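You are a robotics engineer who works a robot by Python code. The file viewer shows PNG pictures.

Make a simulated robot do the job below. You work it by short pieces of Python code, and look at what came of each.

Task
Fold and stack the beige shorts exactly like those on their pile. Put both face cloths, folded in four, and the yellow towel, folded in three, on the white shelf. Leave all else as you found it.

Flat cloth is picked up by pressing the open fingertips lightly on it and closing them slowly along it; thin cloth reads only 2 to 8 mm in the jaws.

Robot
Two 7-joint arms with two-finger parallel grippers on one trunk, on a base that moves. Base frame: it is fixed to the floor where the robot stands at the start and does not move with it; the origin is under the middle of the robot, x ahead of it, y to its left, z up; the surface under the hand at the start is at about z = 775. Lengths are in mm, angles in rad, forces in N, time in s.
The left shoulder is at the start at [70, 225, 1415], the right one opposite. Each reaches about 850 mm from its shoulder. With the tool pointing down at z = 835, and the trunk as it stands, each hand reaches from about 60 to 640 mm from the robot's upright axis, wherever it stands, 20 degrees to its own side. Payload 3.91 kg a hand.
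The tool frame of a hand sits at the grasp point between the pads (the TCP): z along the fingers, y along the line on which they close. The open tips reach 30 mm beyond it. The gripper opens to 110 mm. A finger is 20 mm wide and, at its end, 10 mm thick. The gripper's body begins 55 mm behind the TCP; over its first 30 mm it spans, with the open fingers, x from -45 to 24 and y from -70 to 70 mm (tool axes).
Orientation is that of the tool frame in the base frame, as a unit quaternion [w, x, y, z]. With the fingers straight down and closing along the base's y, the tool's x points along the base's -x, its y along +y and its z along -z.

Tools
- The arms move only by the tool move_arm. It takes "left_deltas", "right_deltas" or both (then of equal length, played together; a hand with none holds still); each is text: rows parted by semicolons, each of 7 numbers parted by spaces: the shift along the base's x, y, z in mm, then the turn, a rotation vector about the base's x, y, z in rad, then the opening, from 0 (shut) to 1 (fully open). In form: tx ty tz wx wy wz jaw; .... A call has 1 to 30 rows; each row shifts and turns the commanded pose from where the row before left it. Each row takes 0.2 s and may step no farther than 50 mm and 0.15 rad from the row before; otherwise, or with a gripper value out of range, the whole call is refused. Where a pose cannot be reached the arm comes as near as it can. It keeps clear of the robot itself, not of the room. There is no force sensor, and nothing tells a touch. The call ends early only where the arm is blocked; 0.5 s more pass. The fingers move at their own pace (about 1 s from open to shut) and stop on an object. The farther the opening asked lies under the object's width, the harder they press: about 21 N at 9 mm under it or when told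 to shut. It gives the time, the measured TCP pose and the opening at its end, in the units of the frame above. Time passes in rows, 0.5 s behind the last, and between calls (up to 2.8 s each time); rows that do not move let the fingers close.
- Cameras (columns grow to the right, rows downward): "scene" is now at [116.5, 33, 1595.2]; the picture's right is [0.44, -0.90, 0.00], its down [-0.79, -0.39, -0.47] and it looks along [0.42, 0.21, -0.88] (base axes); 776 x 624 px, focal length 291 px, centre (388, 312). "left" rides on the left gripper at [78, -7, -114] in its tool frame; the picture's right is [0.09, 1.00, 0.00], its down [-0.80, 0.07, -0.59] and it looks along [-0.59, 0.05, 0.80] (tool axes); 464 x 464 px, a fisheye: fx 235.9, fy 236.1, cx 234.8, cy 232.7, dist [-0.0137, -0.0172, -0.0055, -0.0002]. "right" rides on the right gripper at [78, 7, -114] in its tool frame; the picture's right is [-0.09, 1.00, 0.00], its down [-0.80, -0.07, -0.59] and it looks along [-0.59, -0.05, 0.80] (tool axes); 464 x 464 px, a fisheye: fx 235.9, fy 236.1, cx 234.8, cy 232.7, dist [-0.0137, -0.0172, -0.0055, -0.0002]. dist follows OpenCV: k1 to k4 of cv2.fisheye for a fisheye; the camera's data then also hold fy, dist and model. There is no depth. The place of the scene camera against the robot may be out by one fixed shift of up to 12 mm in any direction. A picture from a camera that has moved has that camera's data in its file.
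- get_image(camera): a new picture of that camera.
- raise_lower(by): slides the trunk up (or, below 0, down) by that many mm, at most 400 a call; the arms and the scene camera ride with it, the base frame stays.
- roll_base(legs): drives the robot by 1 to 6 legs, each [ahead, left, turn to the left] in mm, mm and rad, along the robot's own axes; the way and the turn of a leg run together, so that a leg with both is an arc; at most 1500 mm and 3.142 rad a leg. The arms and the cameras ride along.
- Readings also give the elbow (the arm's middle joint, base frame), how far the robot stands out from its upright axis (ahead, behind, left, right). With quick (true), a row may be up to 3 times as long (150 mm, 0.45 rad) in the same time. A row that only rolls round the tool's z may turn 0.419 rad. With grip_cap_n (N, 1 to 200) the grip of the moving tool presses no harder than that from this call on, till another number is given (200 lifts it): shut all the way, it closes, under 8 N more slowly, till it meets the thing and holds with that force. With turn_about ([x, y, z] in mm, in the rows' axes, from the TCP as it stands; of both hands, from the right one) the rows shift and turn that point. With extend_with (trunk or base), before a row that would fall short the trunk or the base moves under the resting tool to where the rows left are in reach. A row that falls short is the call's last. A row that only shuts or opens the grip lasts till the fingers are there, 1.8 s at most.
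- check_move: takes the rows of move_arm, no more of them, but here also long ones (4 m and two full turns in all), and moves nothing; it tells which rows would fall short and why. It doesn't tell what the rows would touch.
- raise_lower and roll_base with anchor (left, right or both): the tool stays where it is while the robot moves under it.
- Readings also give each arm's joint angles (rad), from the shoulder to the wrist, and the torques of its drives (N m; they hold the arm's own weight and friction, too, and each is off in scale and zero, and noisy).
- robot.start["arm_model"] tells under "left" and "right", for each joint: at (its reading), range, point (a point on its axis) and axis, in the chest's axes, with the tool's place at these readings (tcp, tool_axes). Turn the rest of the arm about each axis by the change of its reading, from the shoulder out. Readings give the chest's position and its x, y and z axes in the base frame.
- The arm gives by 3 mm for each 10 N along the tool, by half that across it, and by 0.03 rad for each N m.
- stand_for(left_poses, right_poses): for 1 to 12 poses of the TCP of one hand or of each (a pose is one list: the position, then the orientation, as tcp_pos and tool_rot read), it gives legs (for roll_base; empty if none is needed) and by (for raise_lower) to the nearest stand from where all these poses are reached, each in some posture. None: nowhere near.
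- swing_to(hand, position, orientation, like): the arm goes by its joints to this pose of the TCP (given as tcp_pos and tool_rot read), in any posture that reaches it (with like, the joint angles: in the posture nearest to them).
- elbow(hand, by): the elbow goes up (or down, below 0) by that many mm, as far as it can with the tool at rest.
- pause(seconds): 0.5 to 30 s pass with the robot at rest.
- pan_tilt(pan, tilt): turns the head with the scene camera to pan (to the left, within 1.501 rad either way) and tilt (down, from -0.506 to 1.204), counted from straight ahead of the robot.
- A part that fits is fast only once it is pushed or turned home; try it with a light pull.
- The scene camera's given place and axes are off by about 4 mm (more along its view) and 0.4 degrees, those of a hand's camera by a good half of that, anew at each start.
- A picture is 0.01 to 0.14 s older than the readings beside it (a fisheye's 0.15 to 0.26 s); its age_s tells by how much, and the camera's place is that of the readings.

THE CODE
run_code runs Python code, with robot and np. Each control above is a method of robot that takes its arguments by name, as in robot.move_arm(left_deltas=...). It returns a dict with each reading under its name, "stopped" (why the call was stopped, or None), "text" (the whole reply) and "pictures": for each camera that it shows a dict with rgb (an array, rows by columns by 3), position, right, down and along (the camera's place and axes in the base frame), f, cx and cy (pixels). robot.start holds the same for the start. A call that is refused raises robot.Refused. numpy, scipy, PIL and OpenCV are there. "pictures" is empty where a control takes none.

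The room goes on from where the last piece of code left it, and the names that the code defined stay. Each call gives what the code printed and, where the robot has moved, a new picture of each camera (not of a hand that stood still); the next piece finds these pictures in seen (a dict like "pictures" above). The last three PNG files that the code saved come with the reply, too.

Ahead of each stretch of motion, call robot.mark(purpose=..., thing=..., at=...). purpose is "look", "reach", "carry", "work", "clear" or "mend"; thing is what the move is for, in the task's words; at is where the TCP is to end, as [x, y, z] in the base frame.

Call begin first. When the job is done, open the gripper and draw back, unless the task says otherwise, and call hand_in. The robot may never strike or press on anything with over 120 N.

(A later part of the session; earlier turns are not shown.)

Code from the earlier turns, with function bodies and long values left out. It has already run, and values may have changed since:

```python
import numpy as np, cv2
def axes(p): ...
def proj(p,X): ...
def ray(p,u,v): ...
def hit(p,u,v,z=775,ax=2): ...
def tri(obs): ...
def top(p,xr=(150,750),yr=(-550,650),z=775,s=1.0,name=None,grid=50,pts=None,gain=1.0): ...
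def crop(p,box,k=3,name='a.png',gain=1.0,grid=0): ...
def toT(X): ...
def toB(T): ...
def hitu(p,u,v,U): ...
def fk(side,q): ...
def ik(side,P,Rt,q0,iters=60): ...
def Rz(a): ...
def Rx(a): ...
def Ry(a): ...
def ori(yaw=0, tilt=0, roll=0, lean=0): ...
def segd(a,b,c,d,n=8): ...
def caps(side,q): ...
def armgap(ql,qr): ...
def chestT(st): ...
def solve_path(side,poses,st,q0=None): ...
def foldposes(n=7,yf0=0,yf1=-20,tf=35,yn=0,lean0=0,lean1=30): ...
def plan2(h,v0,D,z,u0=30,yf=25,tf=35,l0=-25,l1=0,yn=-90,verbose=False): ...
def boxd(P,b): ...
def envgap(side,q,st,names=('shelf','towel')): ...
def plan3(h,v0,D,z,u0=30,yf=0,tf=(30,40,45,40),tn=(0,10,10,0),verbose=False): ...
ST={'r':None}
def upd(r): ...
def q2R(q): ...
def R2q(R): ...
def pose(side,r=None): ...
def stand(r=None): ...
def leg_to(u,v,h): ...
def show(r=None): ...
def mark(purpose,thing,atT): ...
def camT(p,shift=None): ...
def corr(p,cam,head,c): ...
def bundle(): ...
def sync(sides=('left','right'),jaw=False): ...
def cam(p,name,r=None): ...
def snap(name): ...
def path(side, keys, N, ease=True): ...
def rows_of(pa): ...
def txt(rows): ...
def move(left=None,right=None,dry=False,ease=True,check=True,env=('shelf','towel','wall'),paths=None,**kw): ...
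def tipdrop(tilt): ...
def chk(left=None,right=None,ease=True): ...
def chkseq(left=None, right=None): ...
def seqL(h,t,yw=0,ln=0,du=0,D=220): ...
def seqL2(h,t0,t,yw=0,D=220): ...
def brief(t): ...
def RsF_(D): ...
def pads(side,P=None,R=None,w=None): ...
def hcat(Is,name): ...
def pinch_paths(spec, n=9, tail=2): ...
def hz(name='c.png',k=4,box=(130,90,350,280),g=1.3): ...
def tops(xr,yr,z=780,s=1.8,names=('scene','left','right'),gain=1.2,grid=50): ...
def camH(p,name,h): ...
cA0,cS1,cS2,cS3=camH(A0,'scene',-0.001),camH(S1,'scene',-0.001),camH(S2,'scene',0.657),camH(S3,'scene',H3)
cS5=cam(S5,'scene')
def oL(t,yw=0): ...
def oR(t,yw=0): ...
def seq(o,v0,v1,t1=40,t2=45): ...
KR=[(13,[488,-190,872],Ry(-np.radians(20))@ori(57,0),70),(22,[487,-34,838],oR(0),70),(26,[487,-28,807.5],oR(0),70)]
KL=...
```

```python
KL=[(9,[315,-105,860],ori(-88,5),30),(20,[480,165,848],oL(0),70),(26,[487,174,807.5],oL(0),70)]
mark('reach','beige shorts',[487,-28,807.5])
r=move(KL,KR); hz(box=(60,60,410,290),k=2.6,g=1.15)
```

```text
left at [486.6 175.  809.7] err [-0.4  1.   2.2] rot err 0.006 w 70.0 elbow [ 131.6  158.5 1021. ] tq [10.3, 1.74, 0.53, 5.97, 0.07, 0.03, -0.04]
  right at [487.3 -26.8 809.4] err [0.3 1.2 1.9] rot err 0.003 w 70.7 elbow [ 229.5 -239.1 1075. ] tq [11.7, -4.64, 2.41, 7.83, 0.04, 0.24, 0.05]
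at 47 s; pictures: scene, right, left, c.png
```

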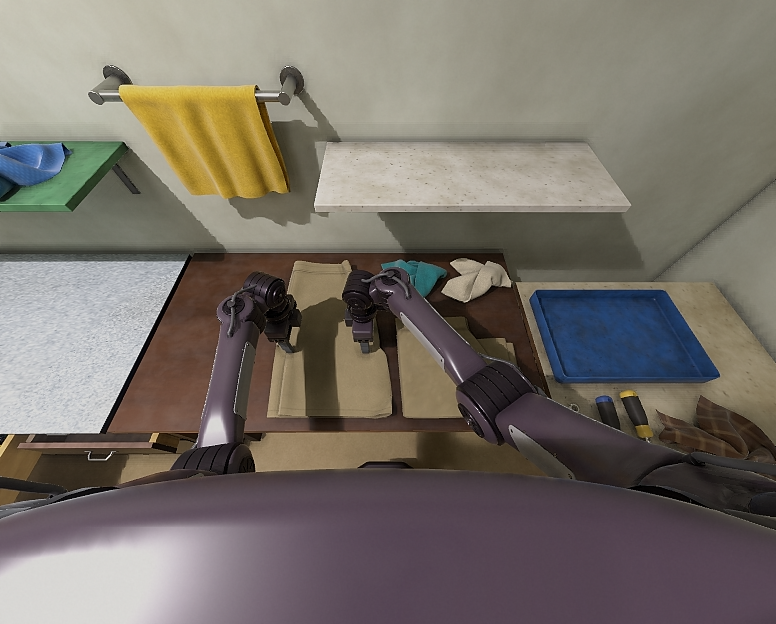

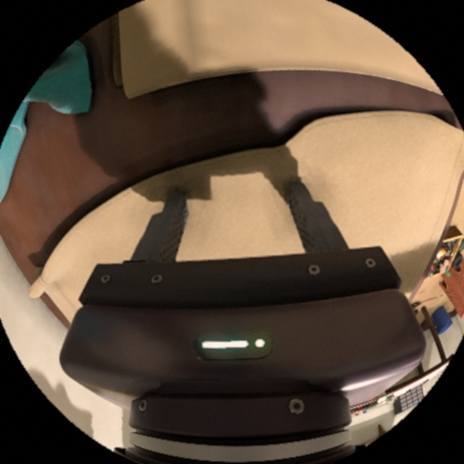

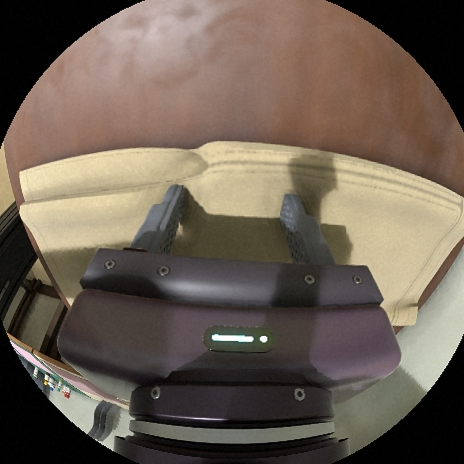

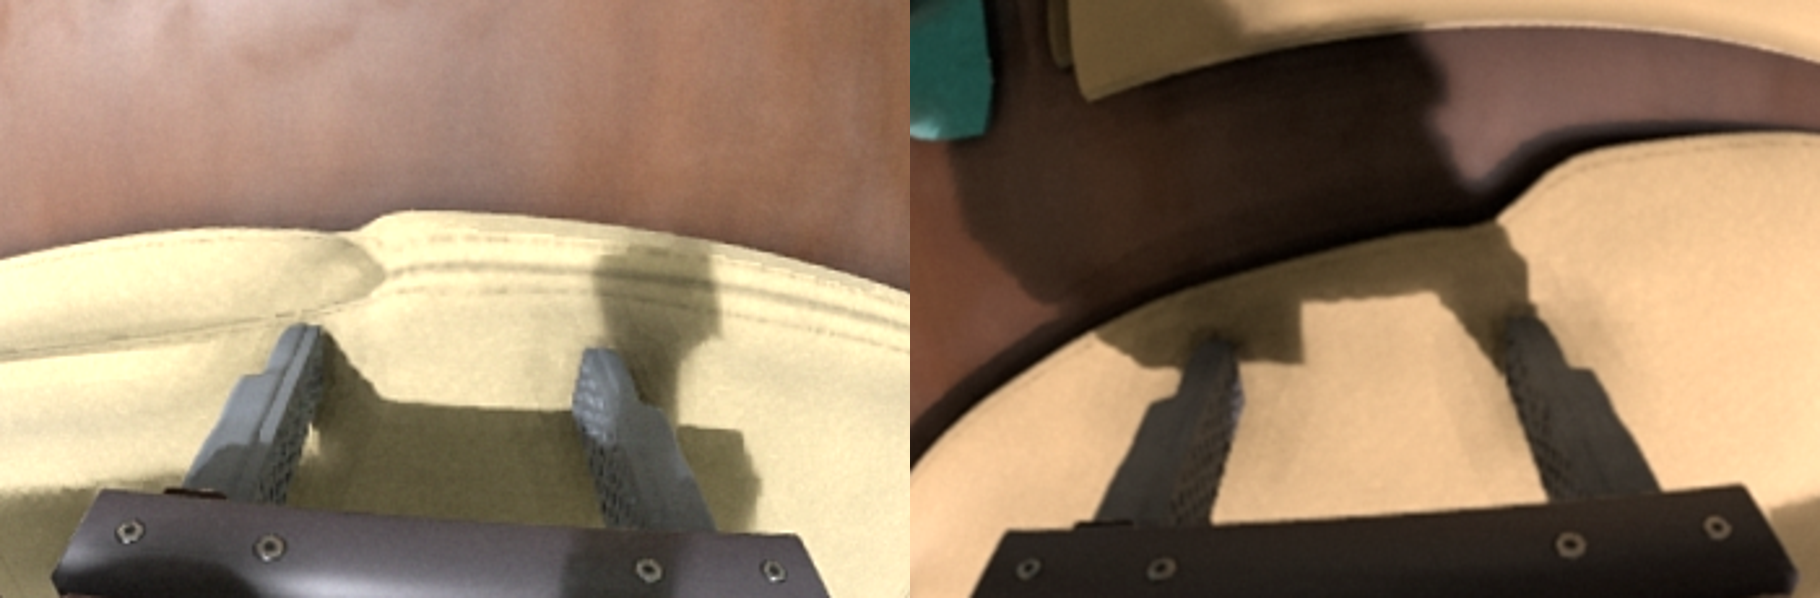

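```python
before={n:snap(n) for n in('scene','left','right')}
mark('work','beige shorts',[487,-28,806])
r=move([(2,[487,174,806],None,70),(8,None,None,42)],[(2,[487,-28,806],None,70),(8,None,None,42)])
hz(box=(0,60,464,330),k=2.0,g=1.1)
a=top(before['scene'],xr=(230,830),yr=(-130,260),z=780,s=1.8,gain=1.3); b=top(snap('scene'),xr=(230,830),yr=(-130,260),z=780,s=1.8,gain=1.3); hcat([a,b],'a.png')
a=top(before['left'],xr=(240,600),yr=(120,260),z=780,s=3,grid=20); b=top(snap('left'),xr=(240,600),yr=(120,260),z=780,s=3,grid=20); hcat([a,b],'b.png')
```

```text
left at [487.3 175.1 809.5] err [0.3 1.1 3.5] rot err 0.007 w 42.0 elbow [ 132.6  158.3 1021. ] tq [7.89, 1.44, 0.1, 5.3, 0.01, 0.04, 0.01]
  right at [487.4 -25.7 809.3] err [0.4 2.3 3.3] rot err 0.007 w 42.7 elbow [ 230.5 -239.3 1075. ] tq [11.03, -3.57, 2.56, 6.96, 0.1, -0.07, 0.04]
at 50 s; pictures: scene, right, left, c.png, a.png, b.png
```

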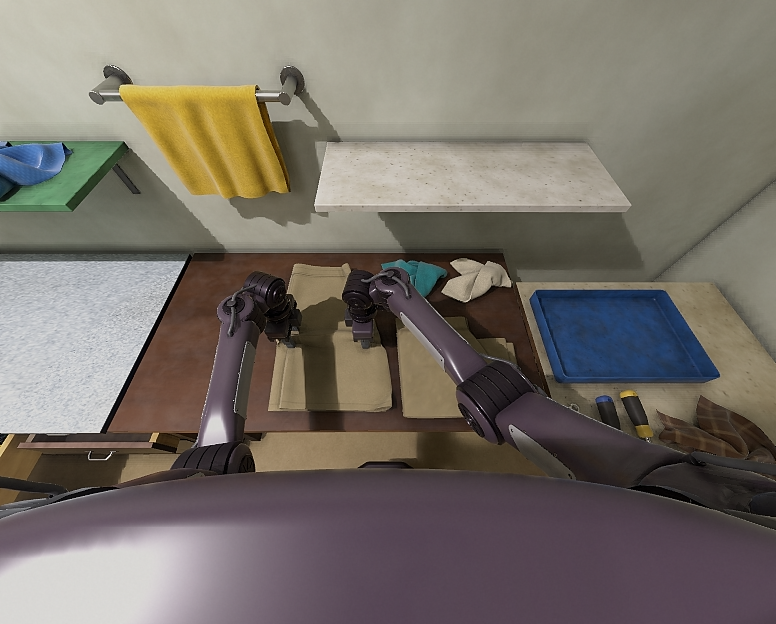

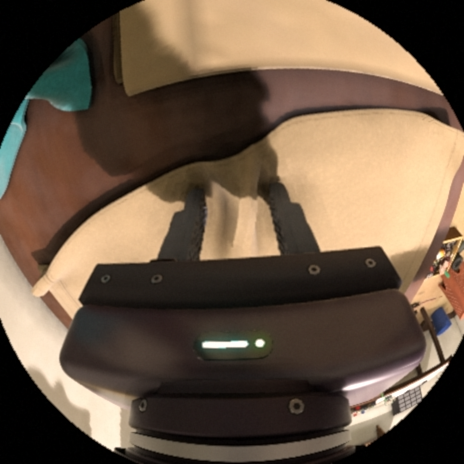

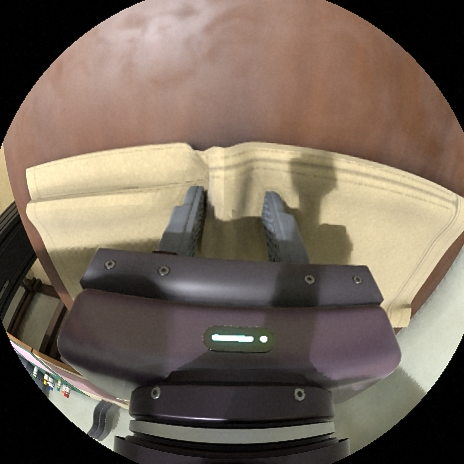

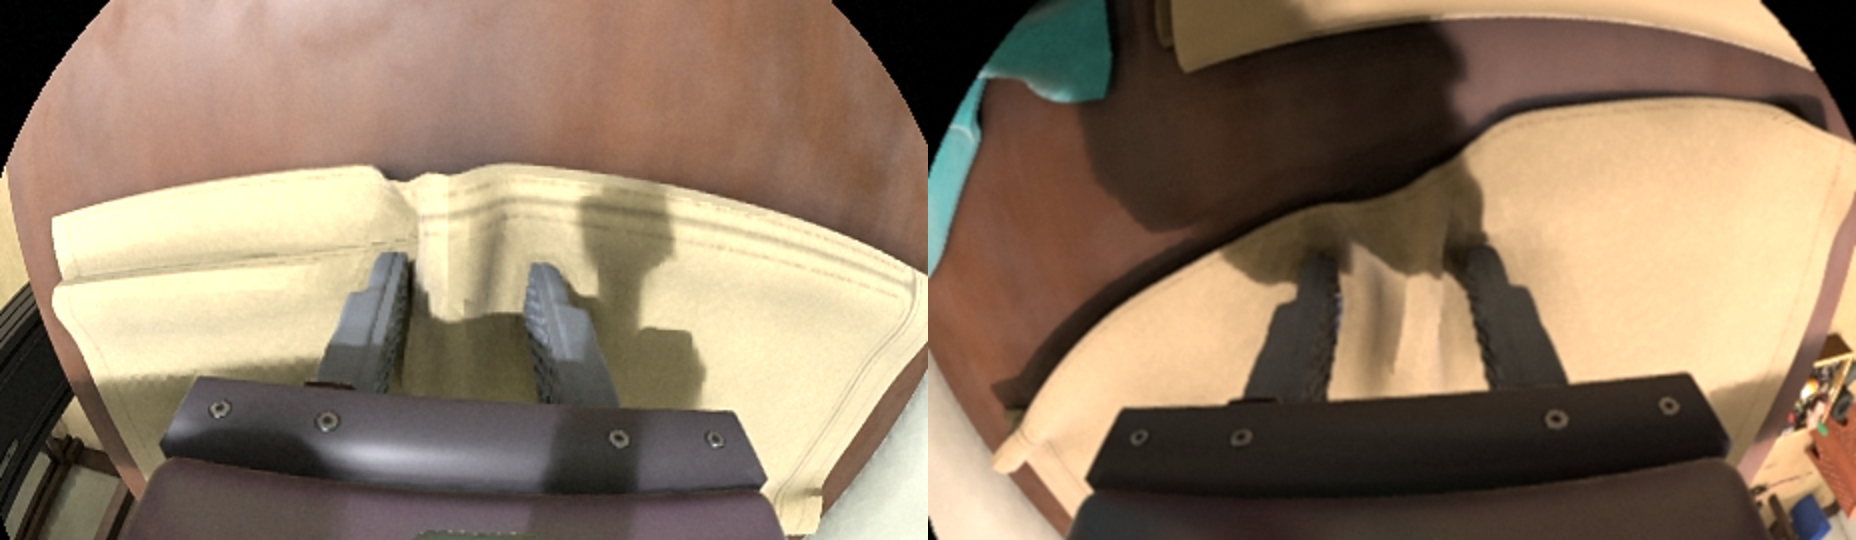

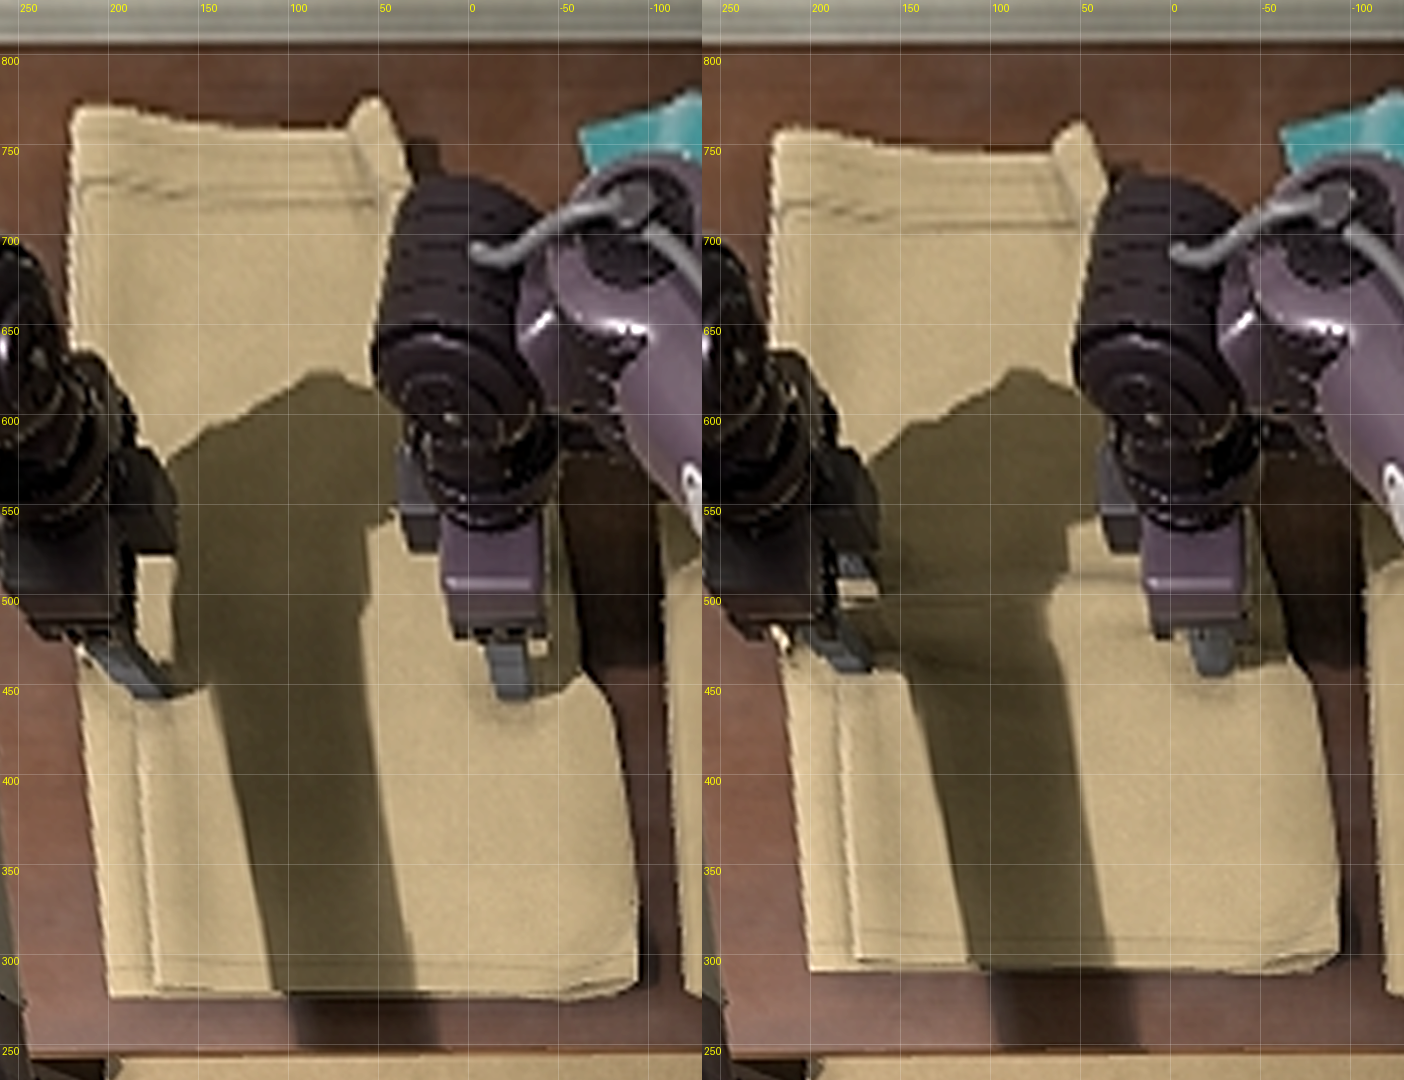

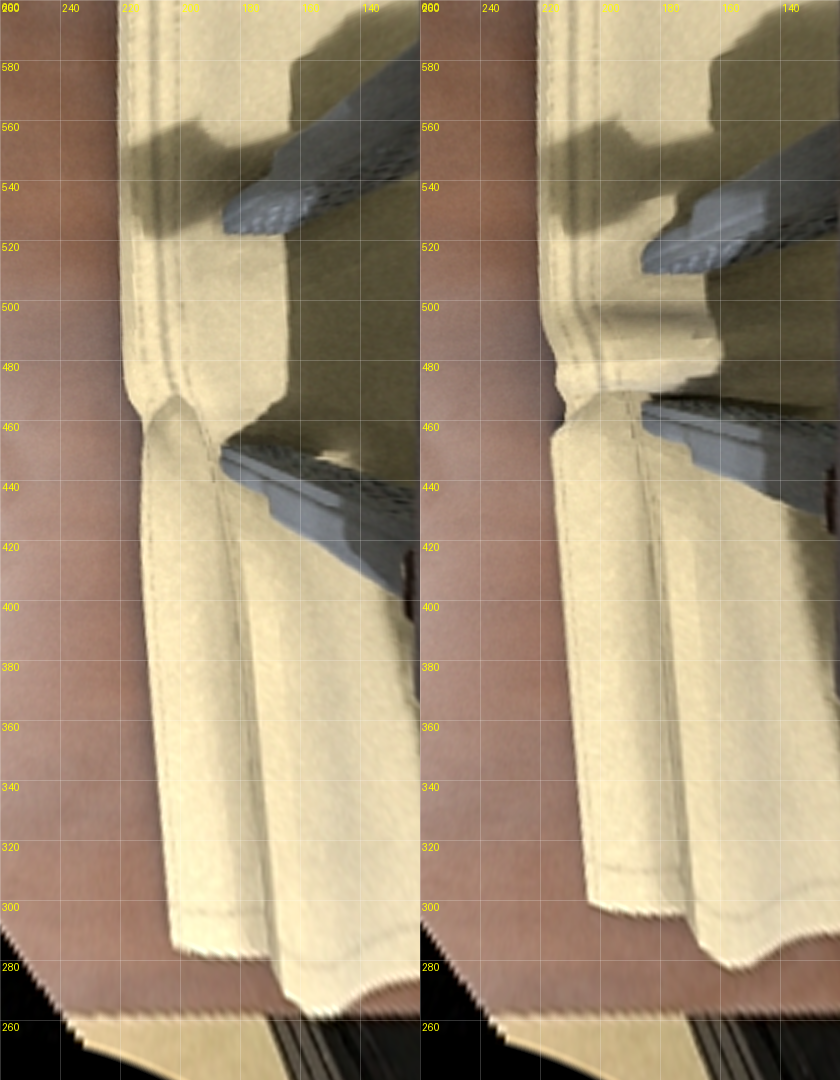

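```python
mark('work','beige shorts',[487,-28,806])
r=move([(8,None,None,0),(11,None,None,0)],[(8,None,None,0),(11,None,None,0)])
hz('a.png',box=(100,60,370,290),k=3.2,g=1.1)
print(ST['r']['left_width'],ST['r']['right_width'])
if min(ST['r']['left_width'],ST['r']['right_width'])>3:
    mark('carry','beige shorts',[486,-28,880])
    r=move([(6,[486,174,880],oL(9),0)],[(6,[486,-28,880],oR(9),0)])
    hz('b.png',box=(40,0,430,290),k=2.3,g=1.1)
```

```text
left at [487.4 175.1 810.7] err [0.4 1.1 4.7] rot err 0.006 w 12.2 elbow [ 133.7  159.2 1021. ] tq [7.74, 0.84, 0.32, 4.02, 0.0, -0.01, -0.07]
  right at [487.6 -25.7 810.6] err [0.6 2.3 4.6] rot err 0.007 w 12.6 elbow [ 230.7 -238.3 1076. ] tq [10.03, -3.09, 2.28, 5.95, 0.32, -0.1, 0.11]
12.2 12.6
  left at [486.2 175.7 879.7] err [ 0.2  1.7 -0.3] rot err 0.007 w 7.3 elbow [ 109.   135.5 1015. ] tq [11.35, 1.71, -0.09, 7.9, 0.12, 0.09, -0.04]
  right at [486.  -26.  880.2] err [0.  2.  0.2] rot err 0.007 w 8.4 elbow [ 202.2 -246.2 1055. ] tq [11.32, -5.48, 2.97, 10.03, 0.15, -0.57, 0.06]
at 55 s; pictures: scene, right, left, a.png, b.png
```

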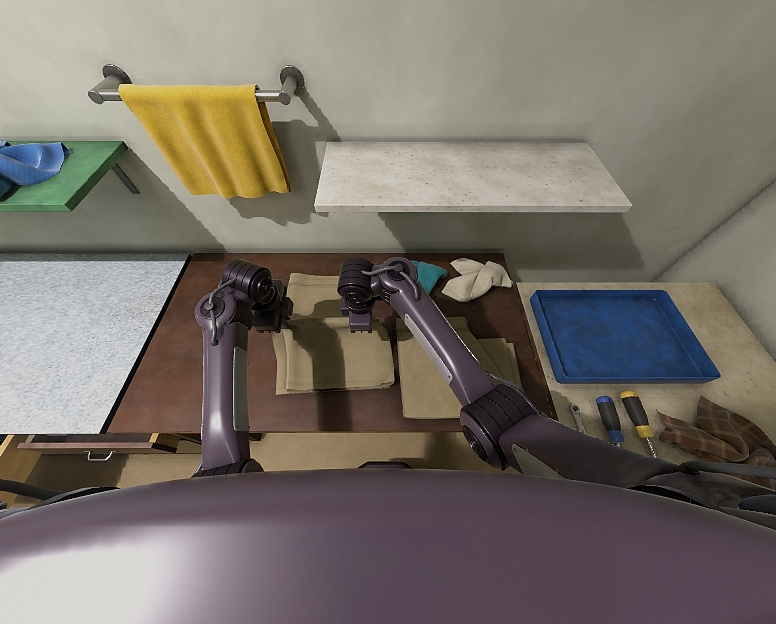

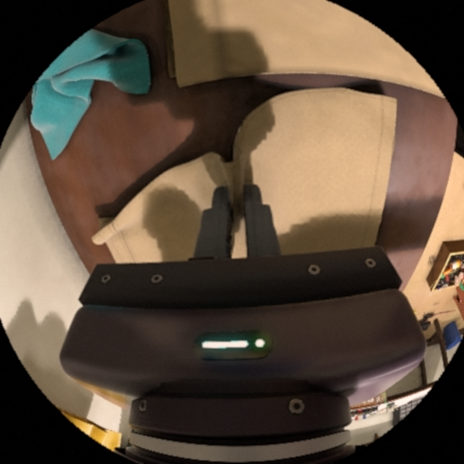

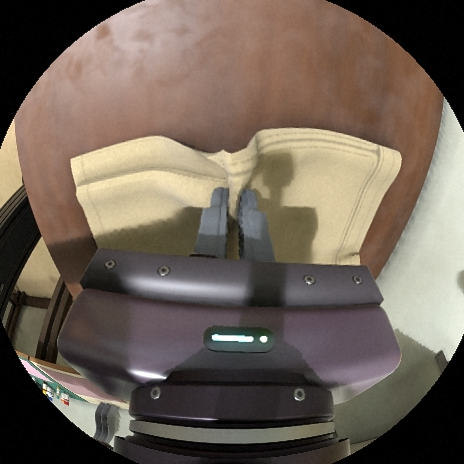

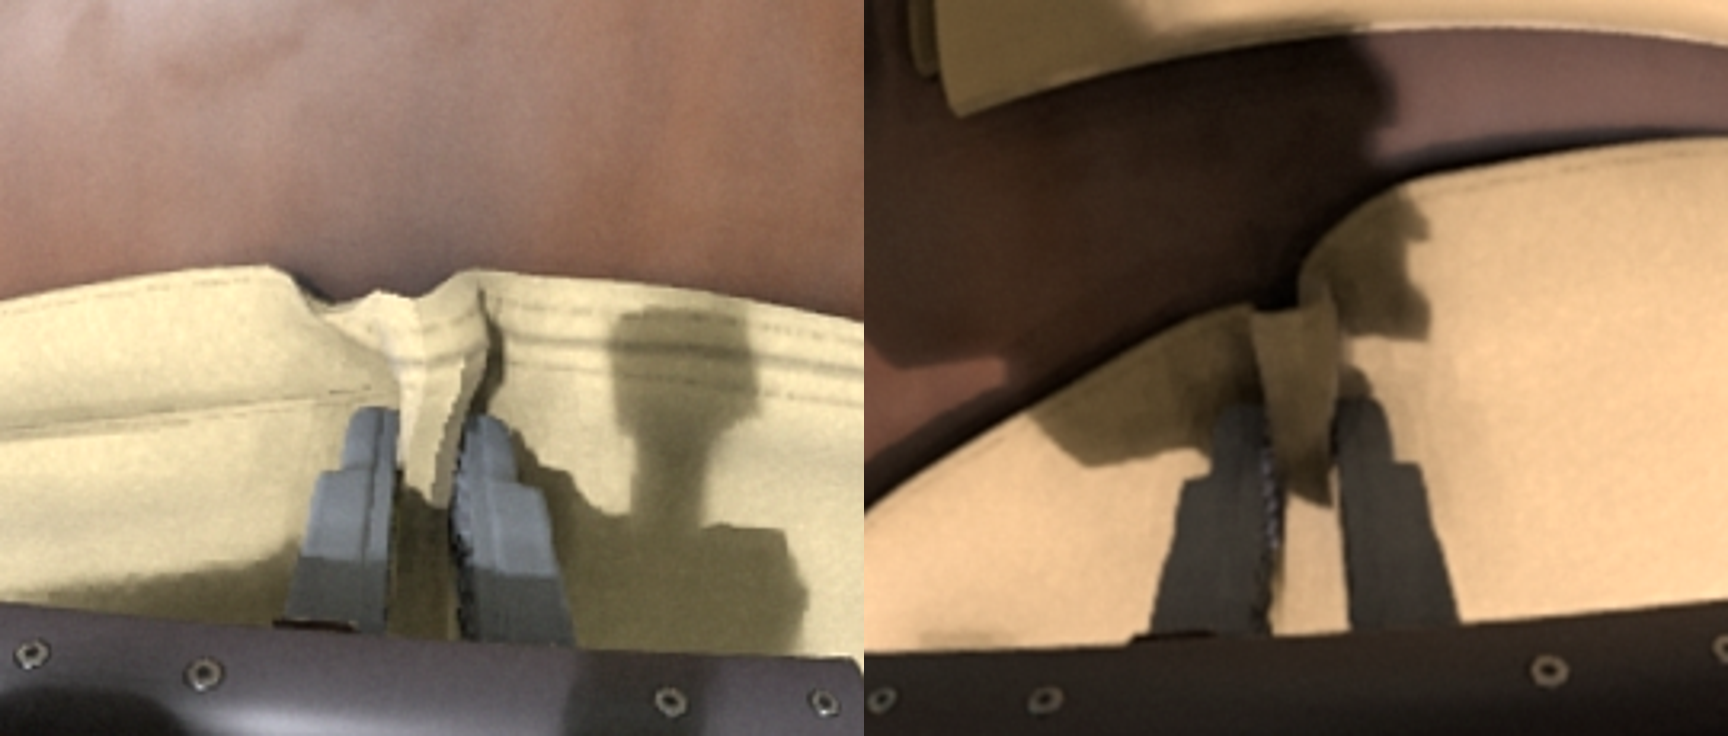

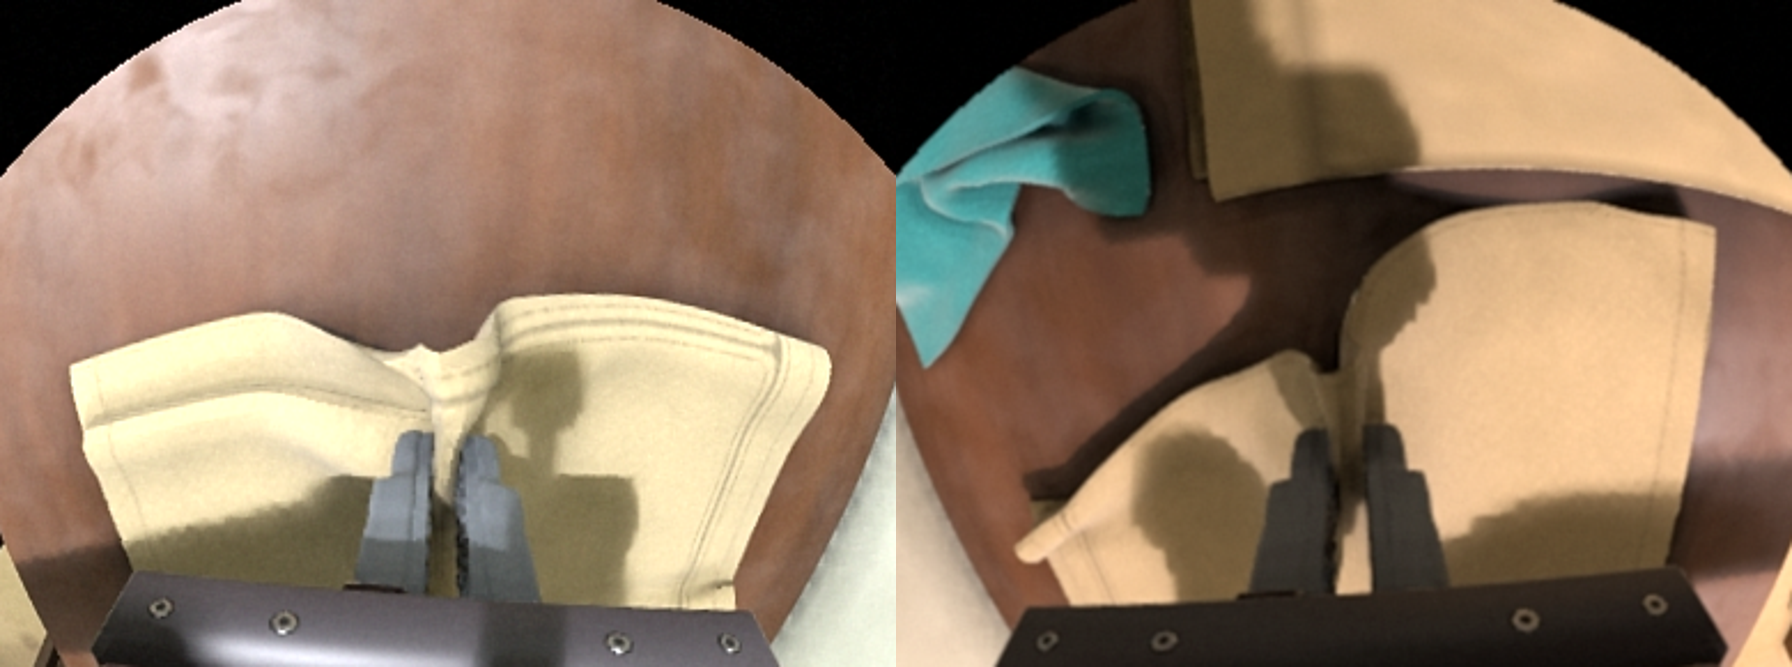

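```python
def two(o,v0,v1,du):
    return [(6,[483,v0,1010],o(28),0),(10,[481,v0-8,1085],o(39),0),(17,[492+du/2,(v0+v1)/2,1100],o(42,1),0),(26,[520+du,v1,1098],o(44,2),0)]
KL=two(oL,174,-162,-3); KR=two(oR,-28,-364,4)
mark('carry','beige shorts',[524,-364,1098])
r=move(KL,KR); show()
hz('a.png',box=(0,0,464,300),k=2.0,g=1.1)
crop(robot.get_image(camera='scene')['pictures']['scene'],(340,160,600,440),4,'b.png',gain=1.3)
```

```text
left at [ 517.5 -162.1 1097.6] err [ 0.5 -0.1 -0.4] rot err 0.007 w 7.3 elbow [ 259.4  141.6 1093. ] tq [14.89, -5.25, 5.49, 6.17, 0.62, 0.08, -0.04]
  right at [ 523.9 -364.1 1097.5] err [-0.1 -0.1 -0.5] rot err 0.004 w 8.0 elbow [ 149.8 -587.2 1343. ] tq [9.67, -2.9, 11.93, -0.85, 1.02, -1.16, 0.05]
t 63.6 stopped None stand [ -11.9  -82.     0.4 1309.9]
  left [ 517.5 -162.1 1097.6] z [0.69, 0.02, -0.72] y [0.72, 0.02, 0.69] w 7.3 elbow [ 259.4  141.6 1093. ] tq [14.89, -5.25, 5.49, 6.17, 0.62, 0.08, -0.04]
  right [ 523.9 -364.1 1097.5] z [0.69, 0.03, -0.72] y [-0.72, -0.02, -0.69] w 8.0 elbow [ 149.8 -587.2 1343. ] tq [9.67, -2.9, 11.93, -0.85, 1.02, -1.16, 0.05]
at 65 s; pictures: scene, right, left, a.png, b.png
```

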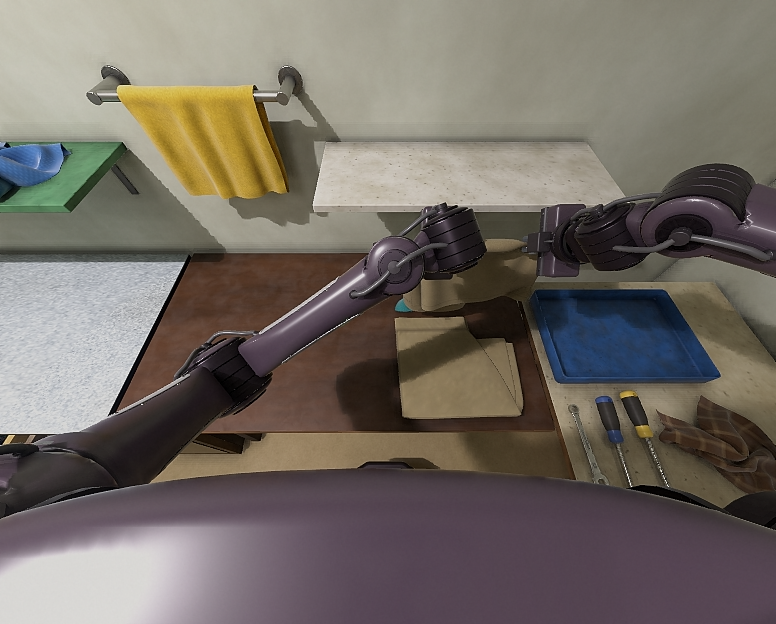

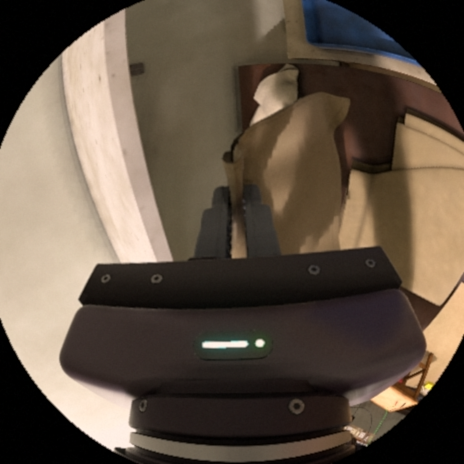

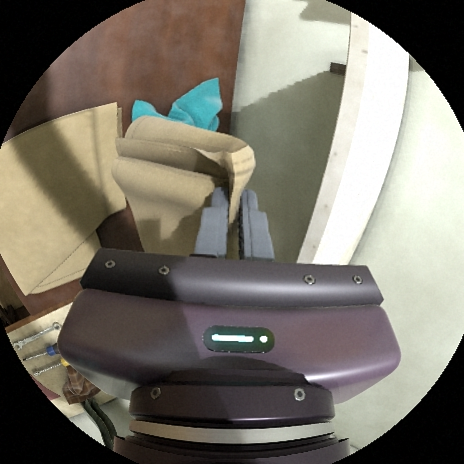

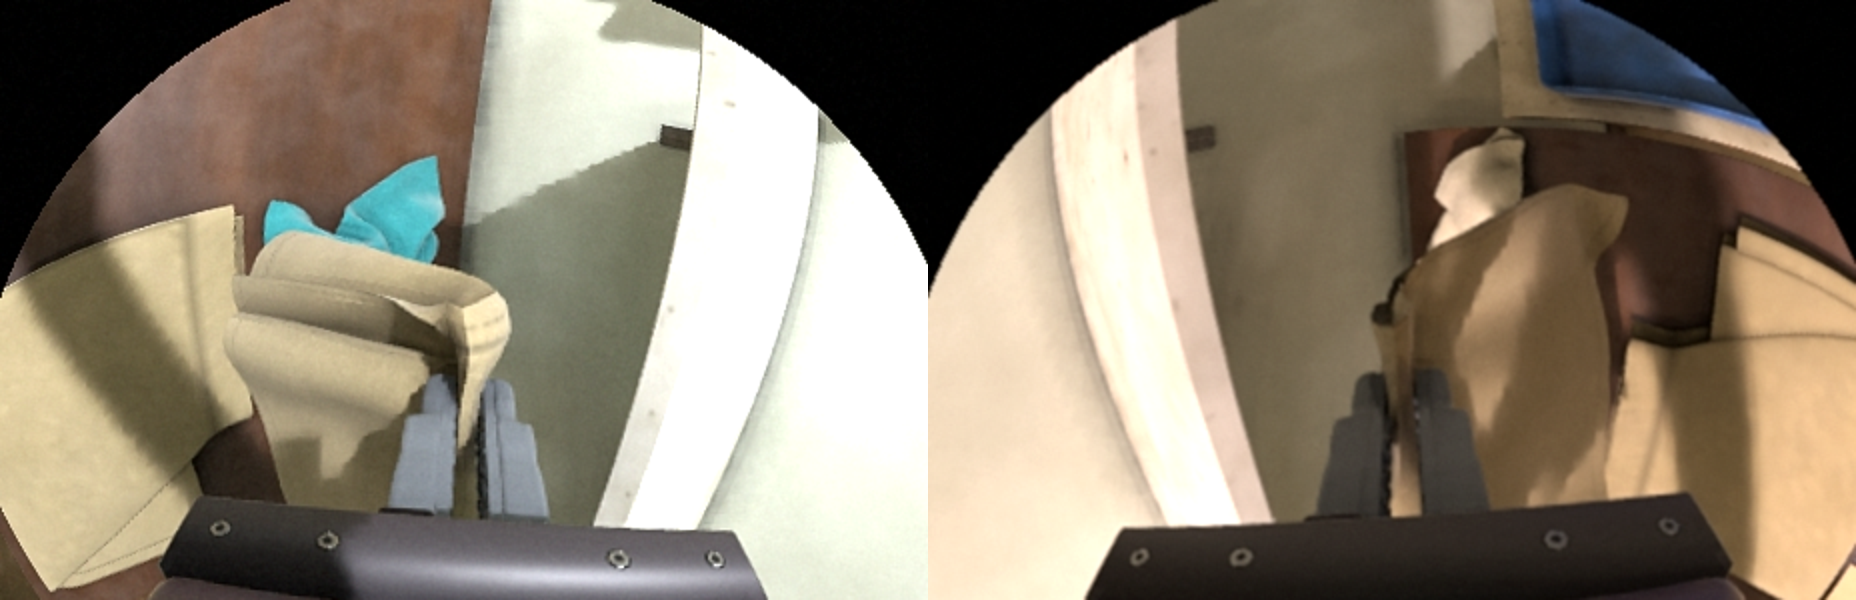

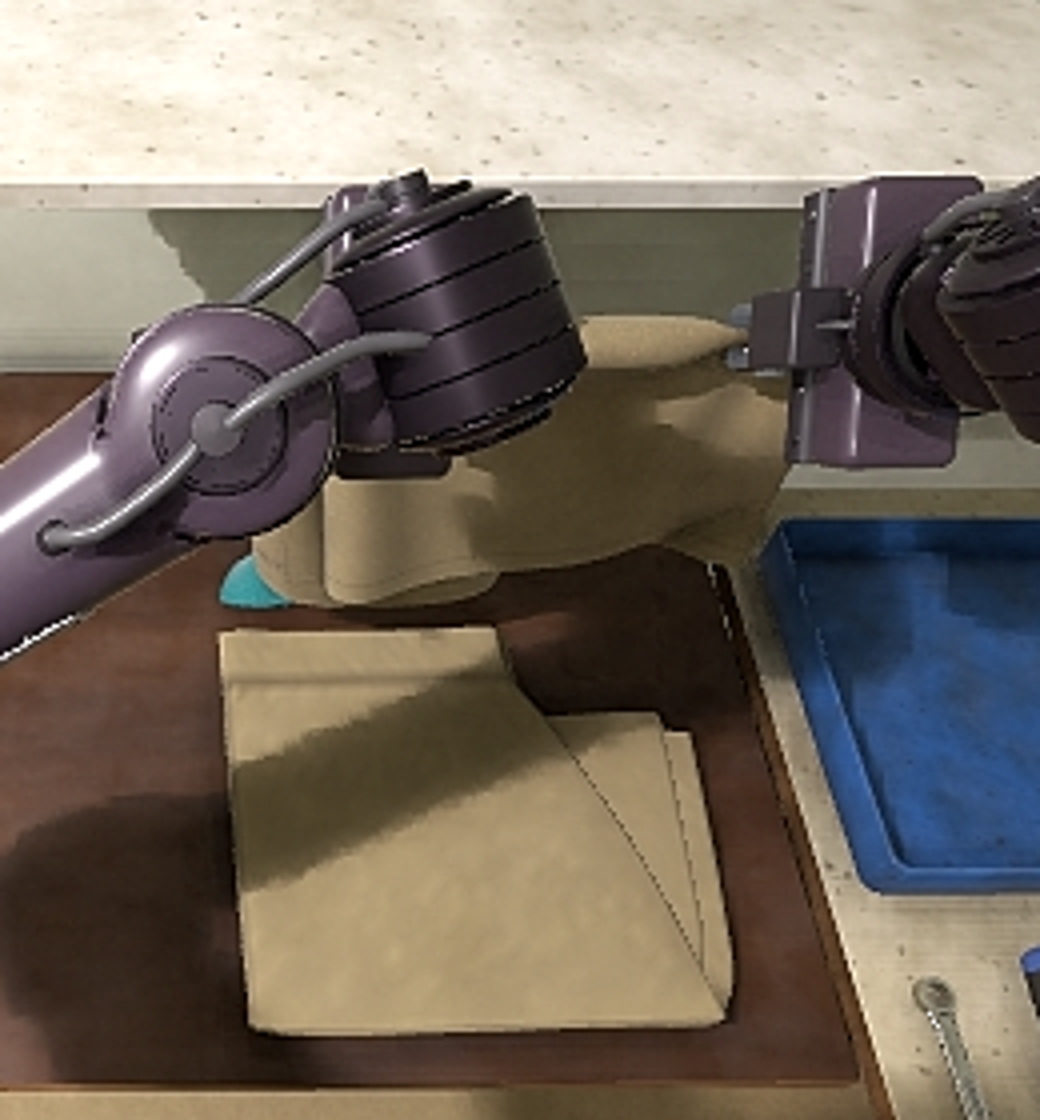

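```python
cs,cl,cr=snap('scene'),snap('left'),snap('right')
print('waist/centre',tri([(cl,127,135.5),(cs,402.5,298)]))
print('outer leg inner corner',tri([(cl,113.5,160),(cs,420.8,308.3)]))
print('outer hem corner',tri([(cr,349.5,100),(cs,528.8,303.3)]))
print('waist right',tri([(cr,347,192),(cs,464,305)]))
# shelf front edge from the hand cameras
print('shelf FL',tri([(cS5,313.5,206),(cS2,487,227.7),(cS1,256.2,291.3),(cS3,363,231)]))
crop(cl,(80,90,280,270),5,'a.png',grid=10); crop(cr,(200,60,400,260),5,'b.png',gain=1.5,grid=10)
```

```text
waist/centre (array([ 509. , -127.2,  942. ]), [7.2, 7.2])
outer leg inner corner (array([ 506.5, -168.8,  898.7]), [1.9, 1.9])
outer hem corner (array([ 520.7, -426.6,  907.7]), [6.0, 6.0])
waist right (array([ 531.4, -285.1,  866.8]), [5.2, 5.2])
shelf FL (array([ 598.5,   59.7, 1121.3]), [1.3, 2.2, 1.2, 1.3])
at 65 s; pictures: a.png, b.png
```

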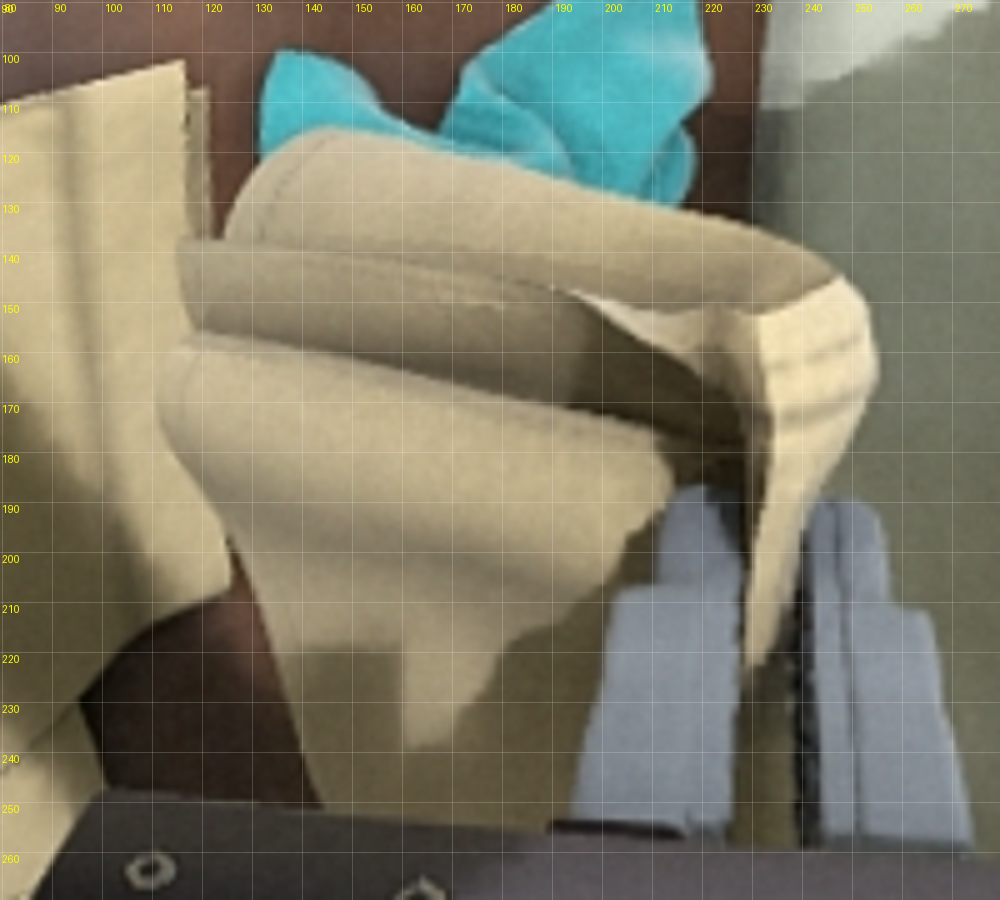

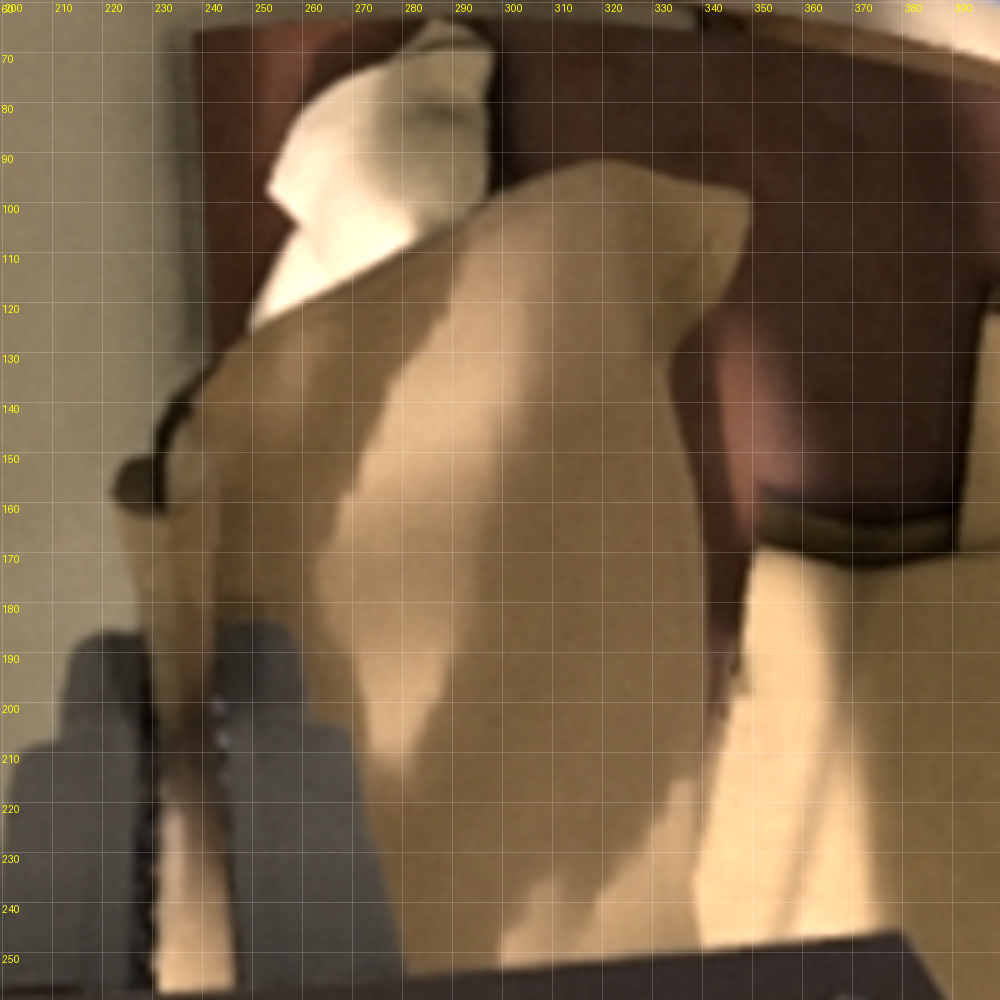

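```python
def lay(o,v,du):
    pts=[(4,[555,1058]),(7,[547,1024]),(10,[510,982]),(17,[405,885]),(24,[308,819])]
    return [(k,[p[0]-21+du,v,p[1]+21],o(45,2),0) for k,p in pts]
KL=lay(oL,-161,-3); KR=lay(oR,-363,4)
move(KL,KR,dry=True)
```

```text
left max step 22.2 0.006 rows 24
right max step 22.2 0.006 rows 24
left ik err 0.4 env {'shelf': 40, 'towel': 344, 'wall': 262} q end [0.77, 0.08, -1.93, 1.68, -0.53, -1.64, 0.91]
right ik err 0.2 env {'shelf': 34, 'towel': 527, 'wall': 255} q end [-0.17, 1.3, -1.23, 2.11, 0.76, -0.56, -0.61]
arm gap 106
every row is in reach
at 65 s; pictures: scene
```

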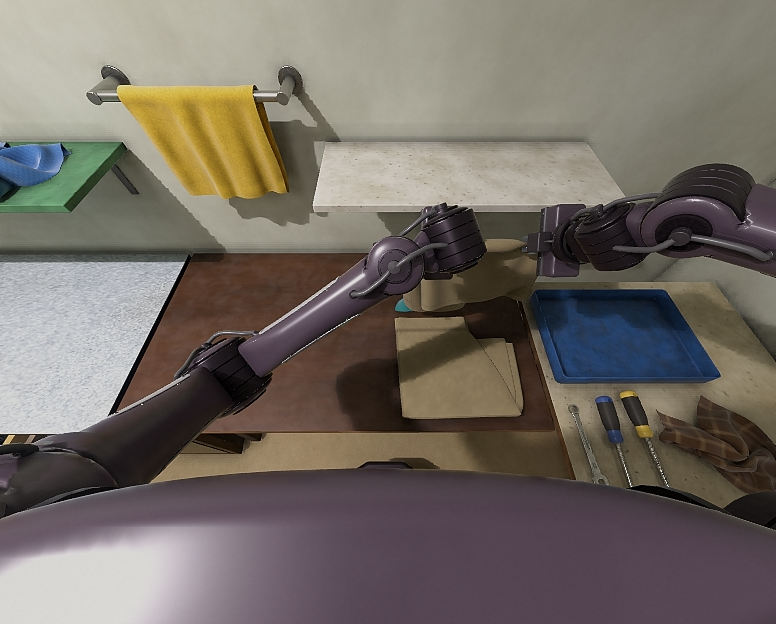

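```python
def lay2(o,v,du,pts): return [(k,[p[0]-21+du,v,p[1]+21],o(45,2),0) for k,p in pts]
pts=[(4,[555,1058]),(7,[547,1024]),(10,[510,982]),(16,[440,917])]
mark('carry','beige shorts',[279,-363,836])
r=move(lay2(oL,-161,-3,pts),lay2(oR,-363,4,pts))
hz('a.png',box=(0,0,464,300),k=2.0,g=1.1)
crop(robot.get_image(camera='scene')['pictures']['scene'],(340,220,600,440),4,'b.png',gain=1.3)
```

```text
left at [ 415.7 -161.6  938.2] err [-0.3 -0.6  0.2] rot err 0.007 w 7.3 elbow [ 261.3  194.9 1100. ] tq [11.45, -4.16, 7.01, 5.55, 0.66, -0.26, -0.09]
  right at [ 422.7 -362.9  938.2] err [-0.3  0.1  0.2] rot err 0.003 w 8.0 elbow [ 109.8 -598.5 1286. ] tq [5.73, 1.66, 8.54, 4.22, 1.4, -0.33, 0.05]
at 68 s; pictures: scene, right, left, a.png, b.png
```

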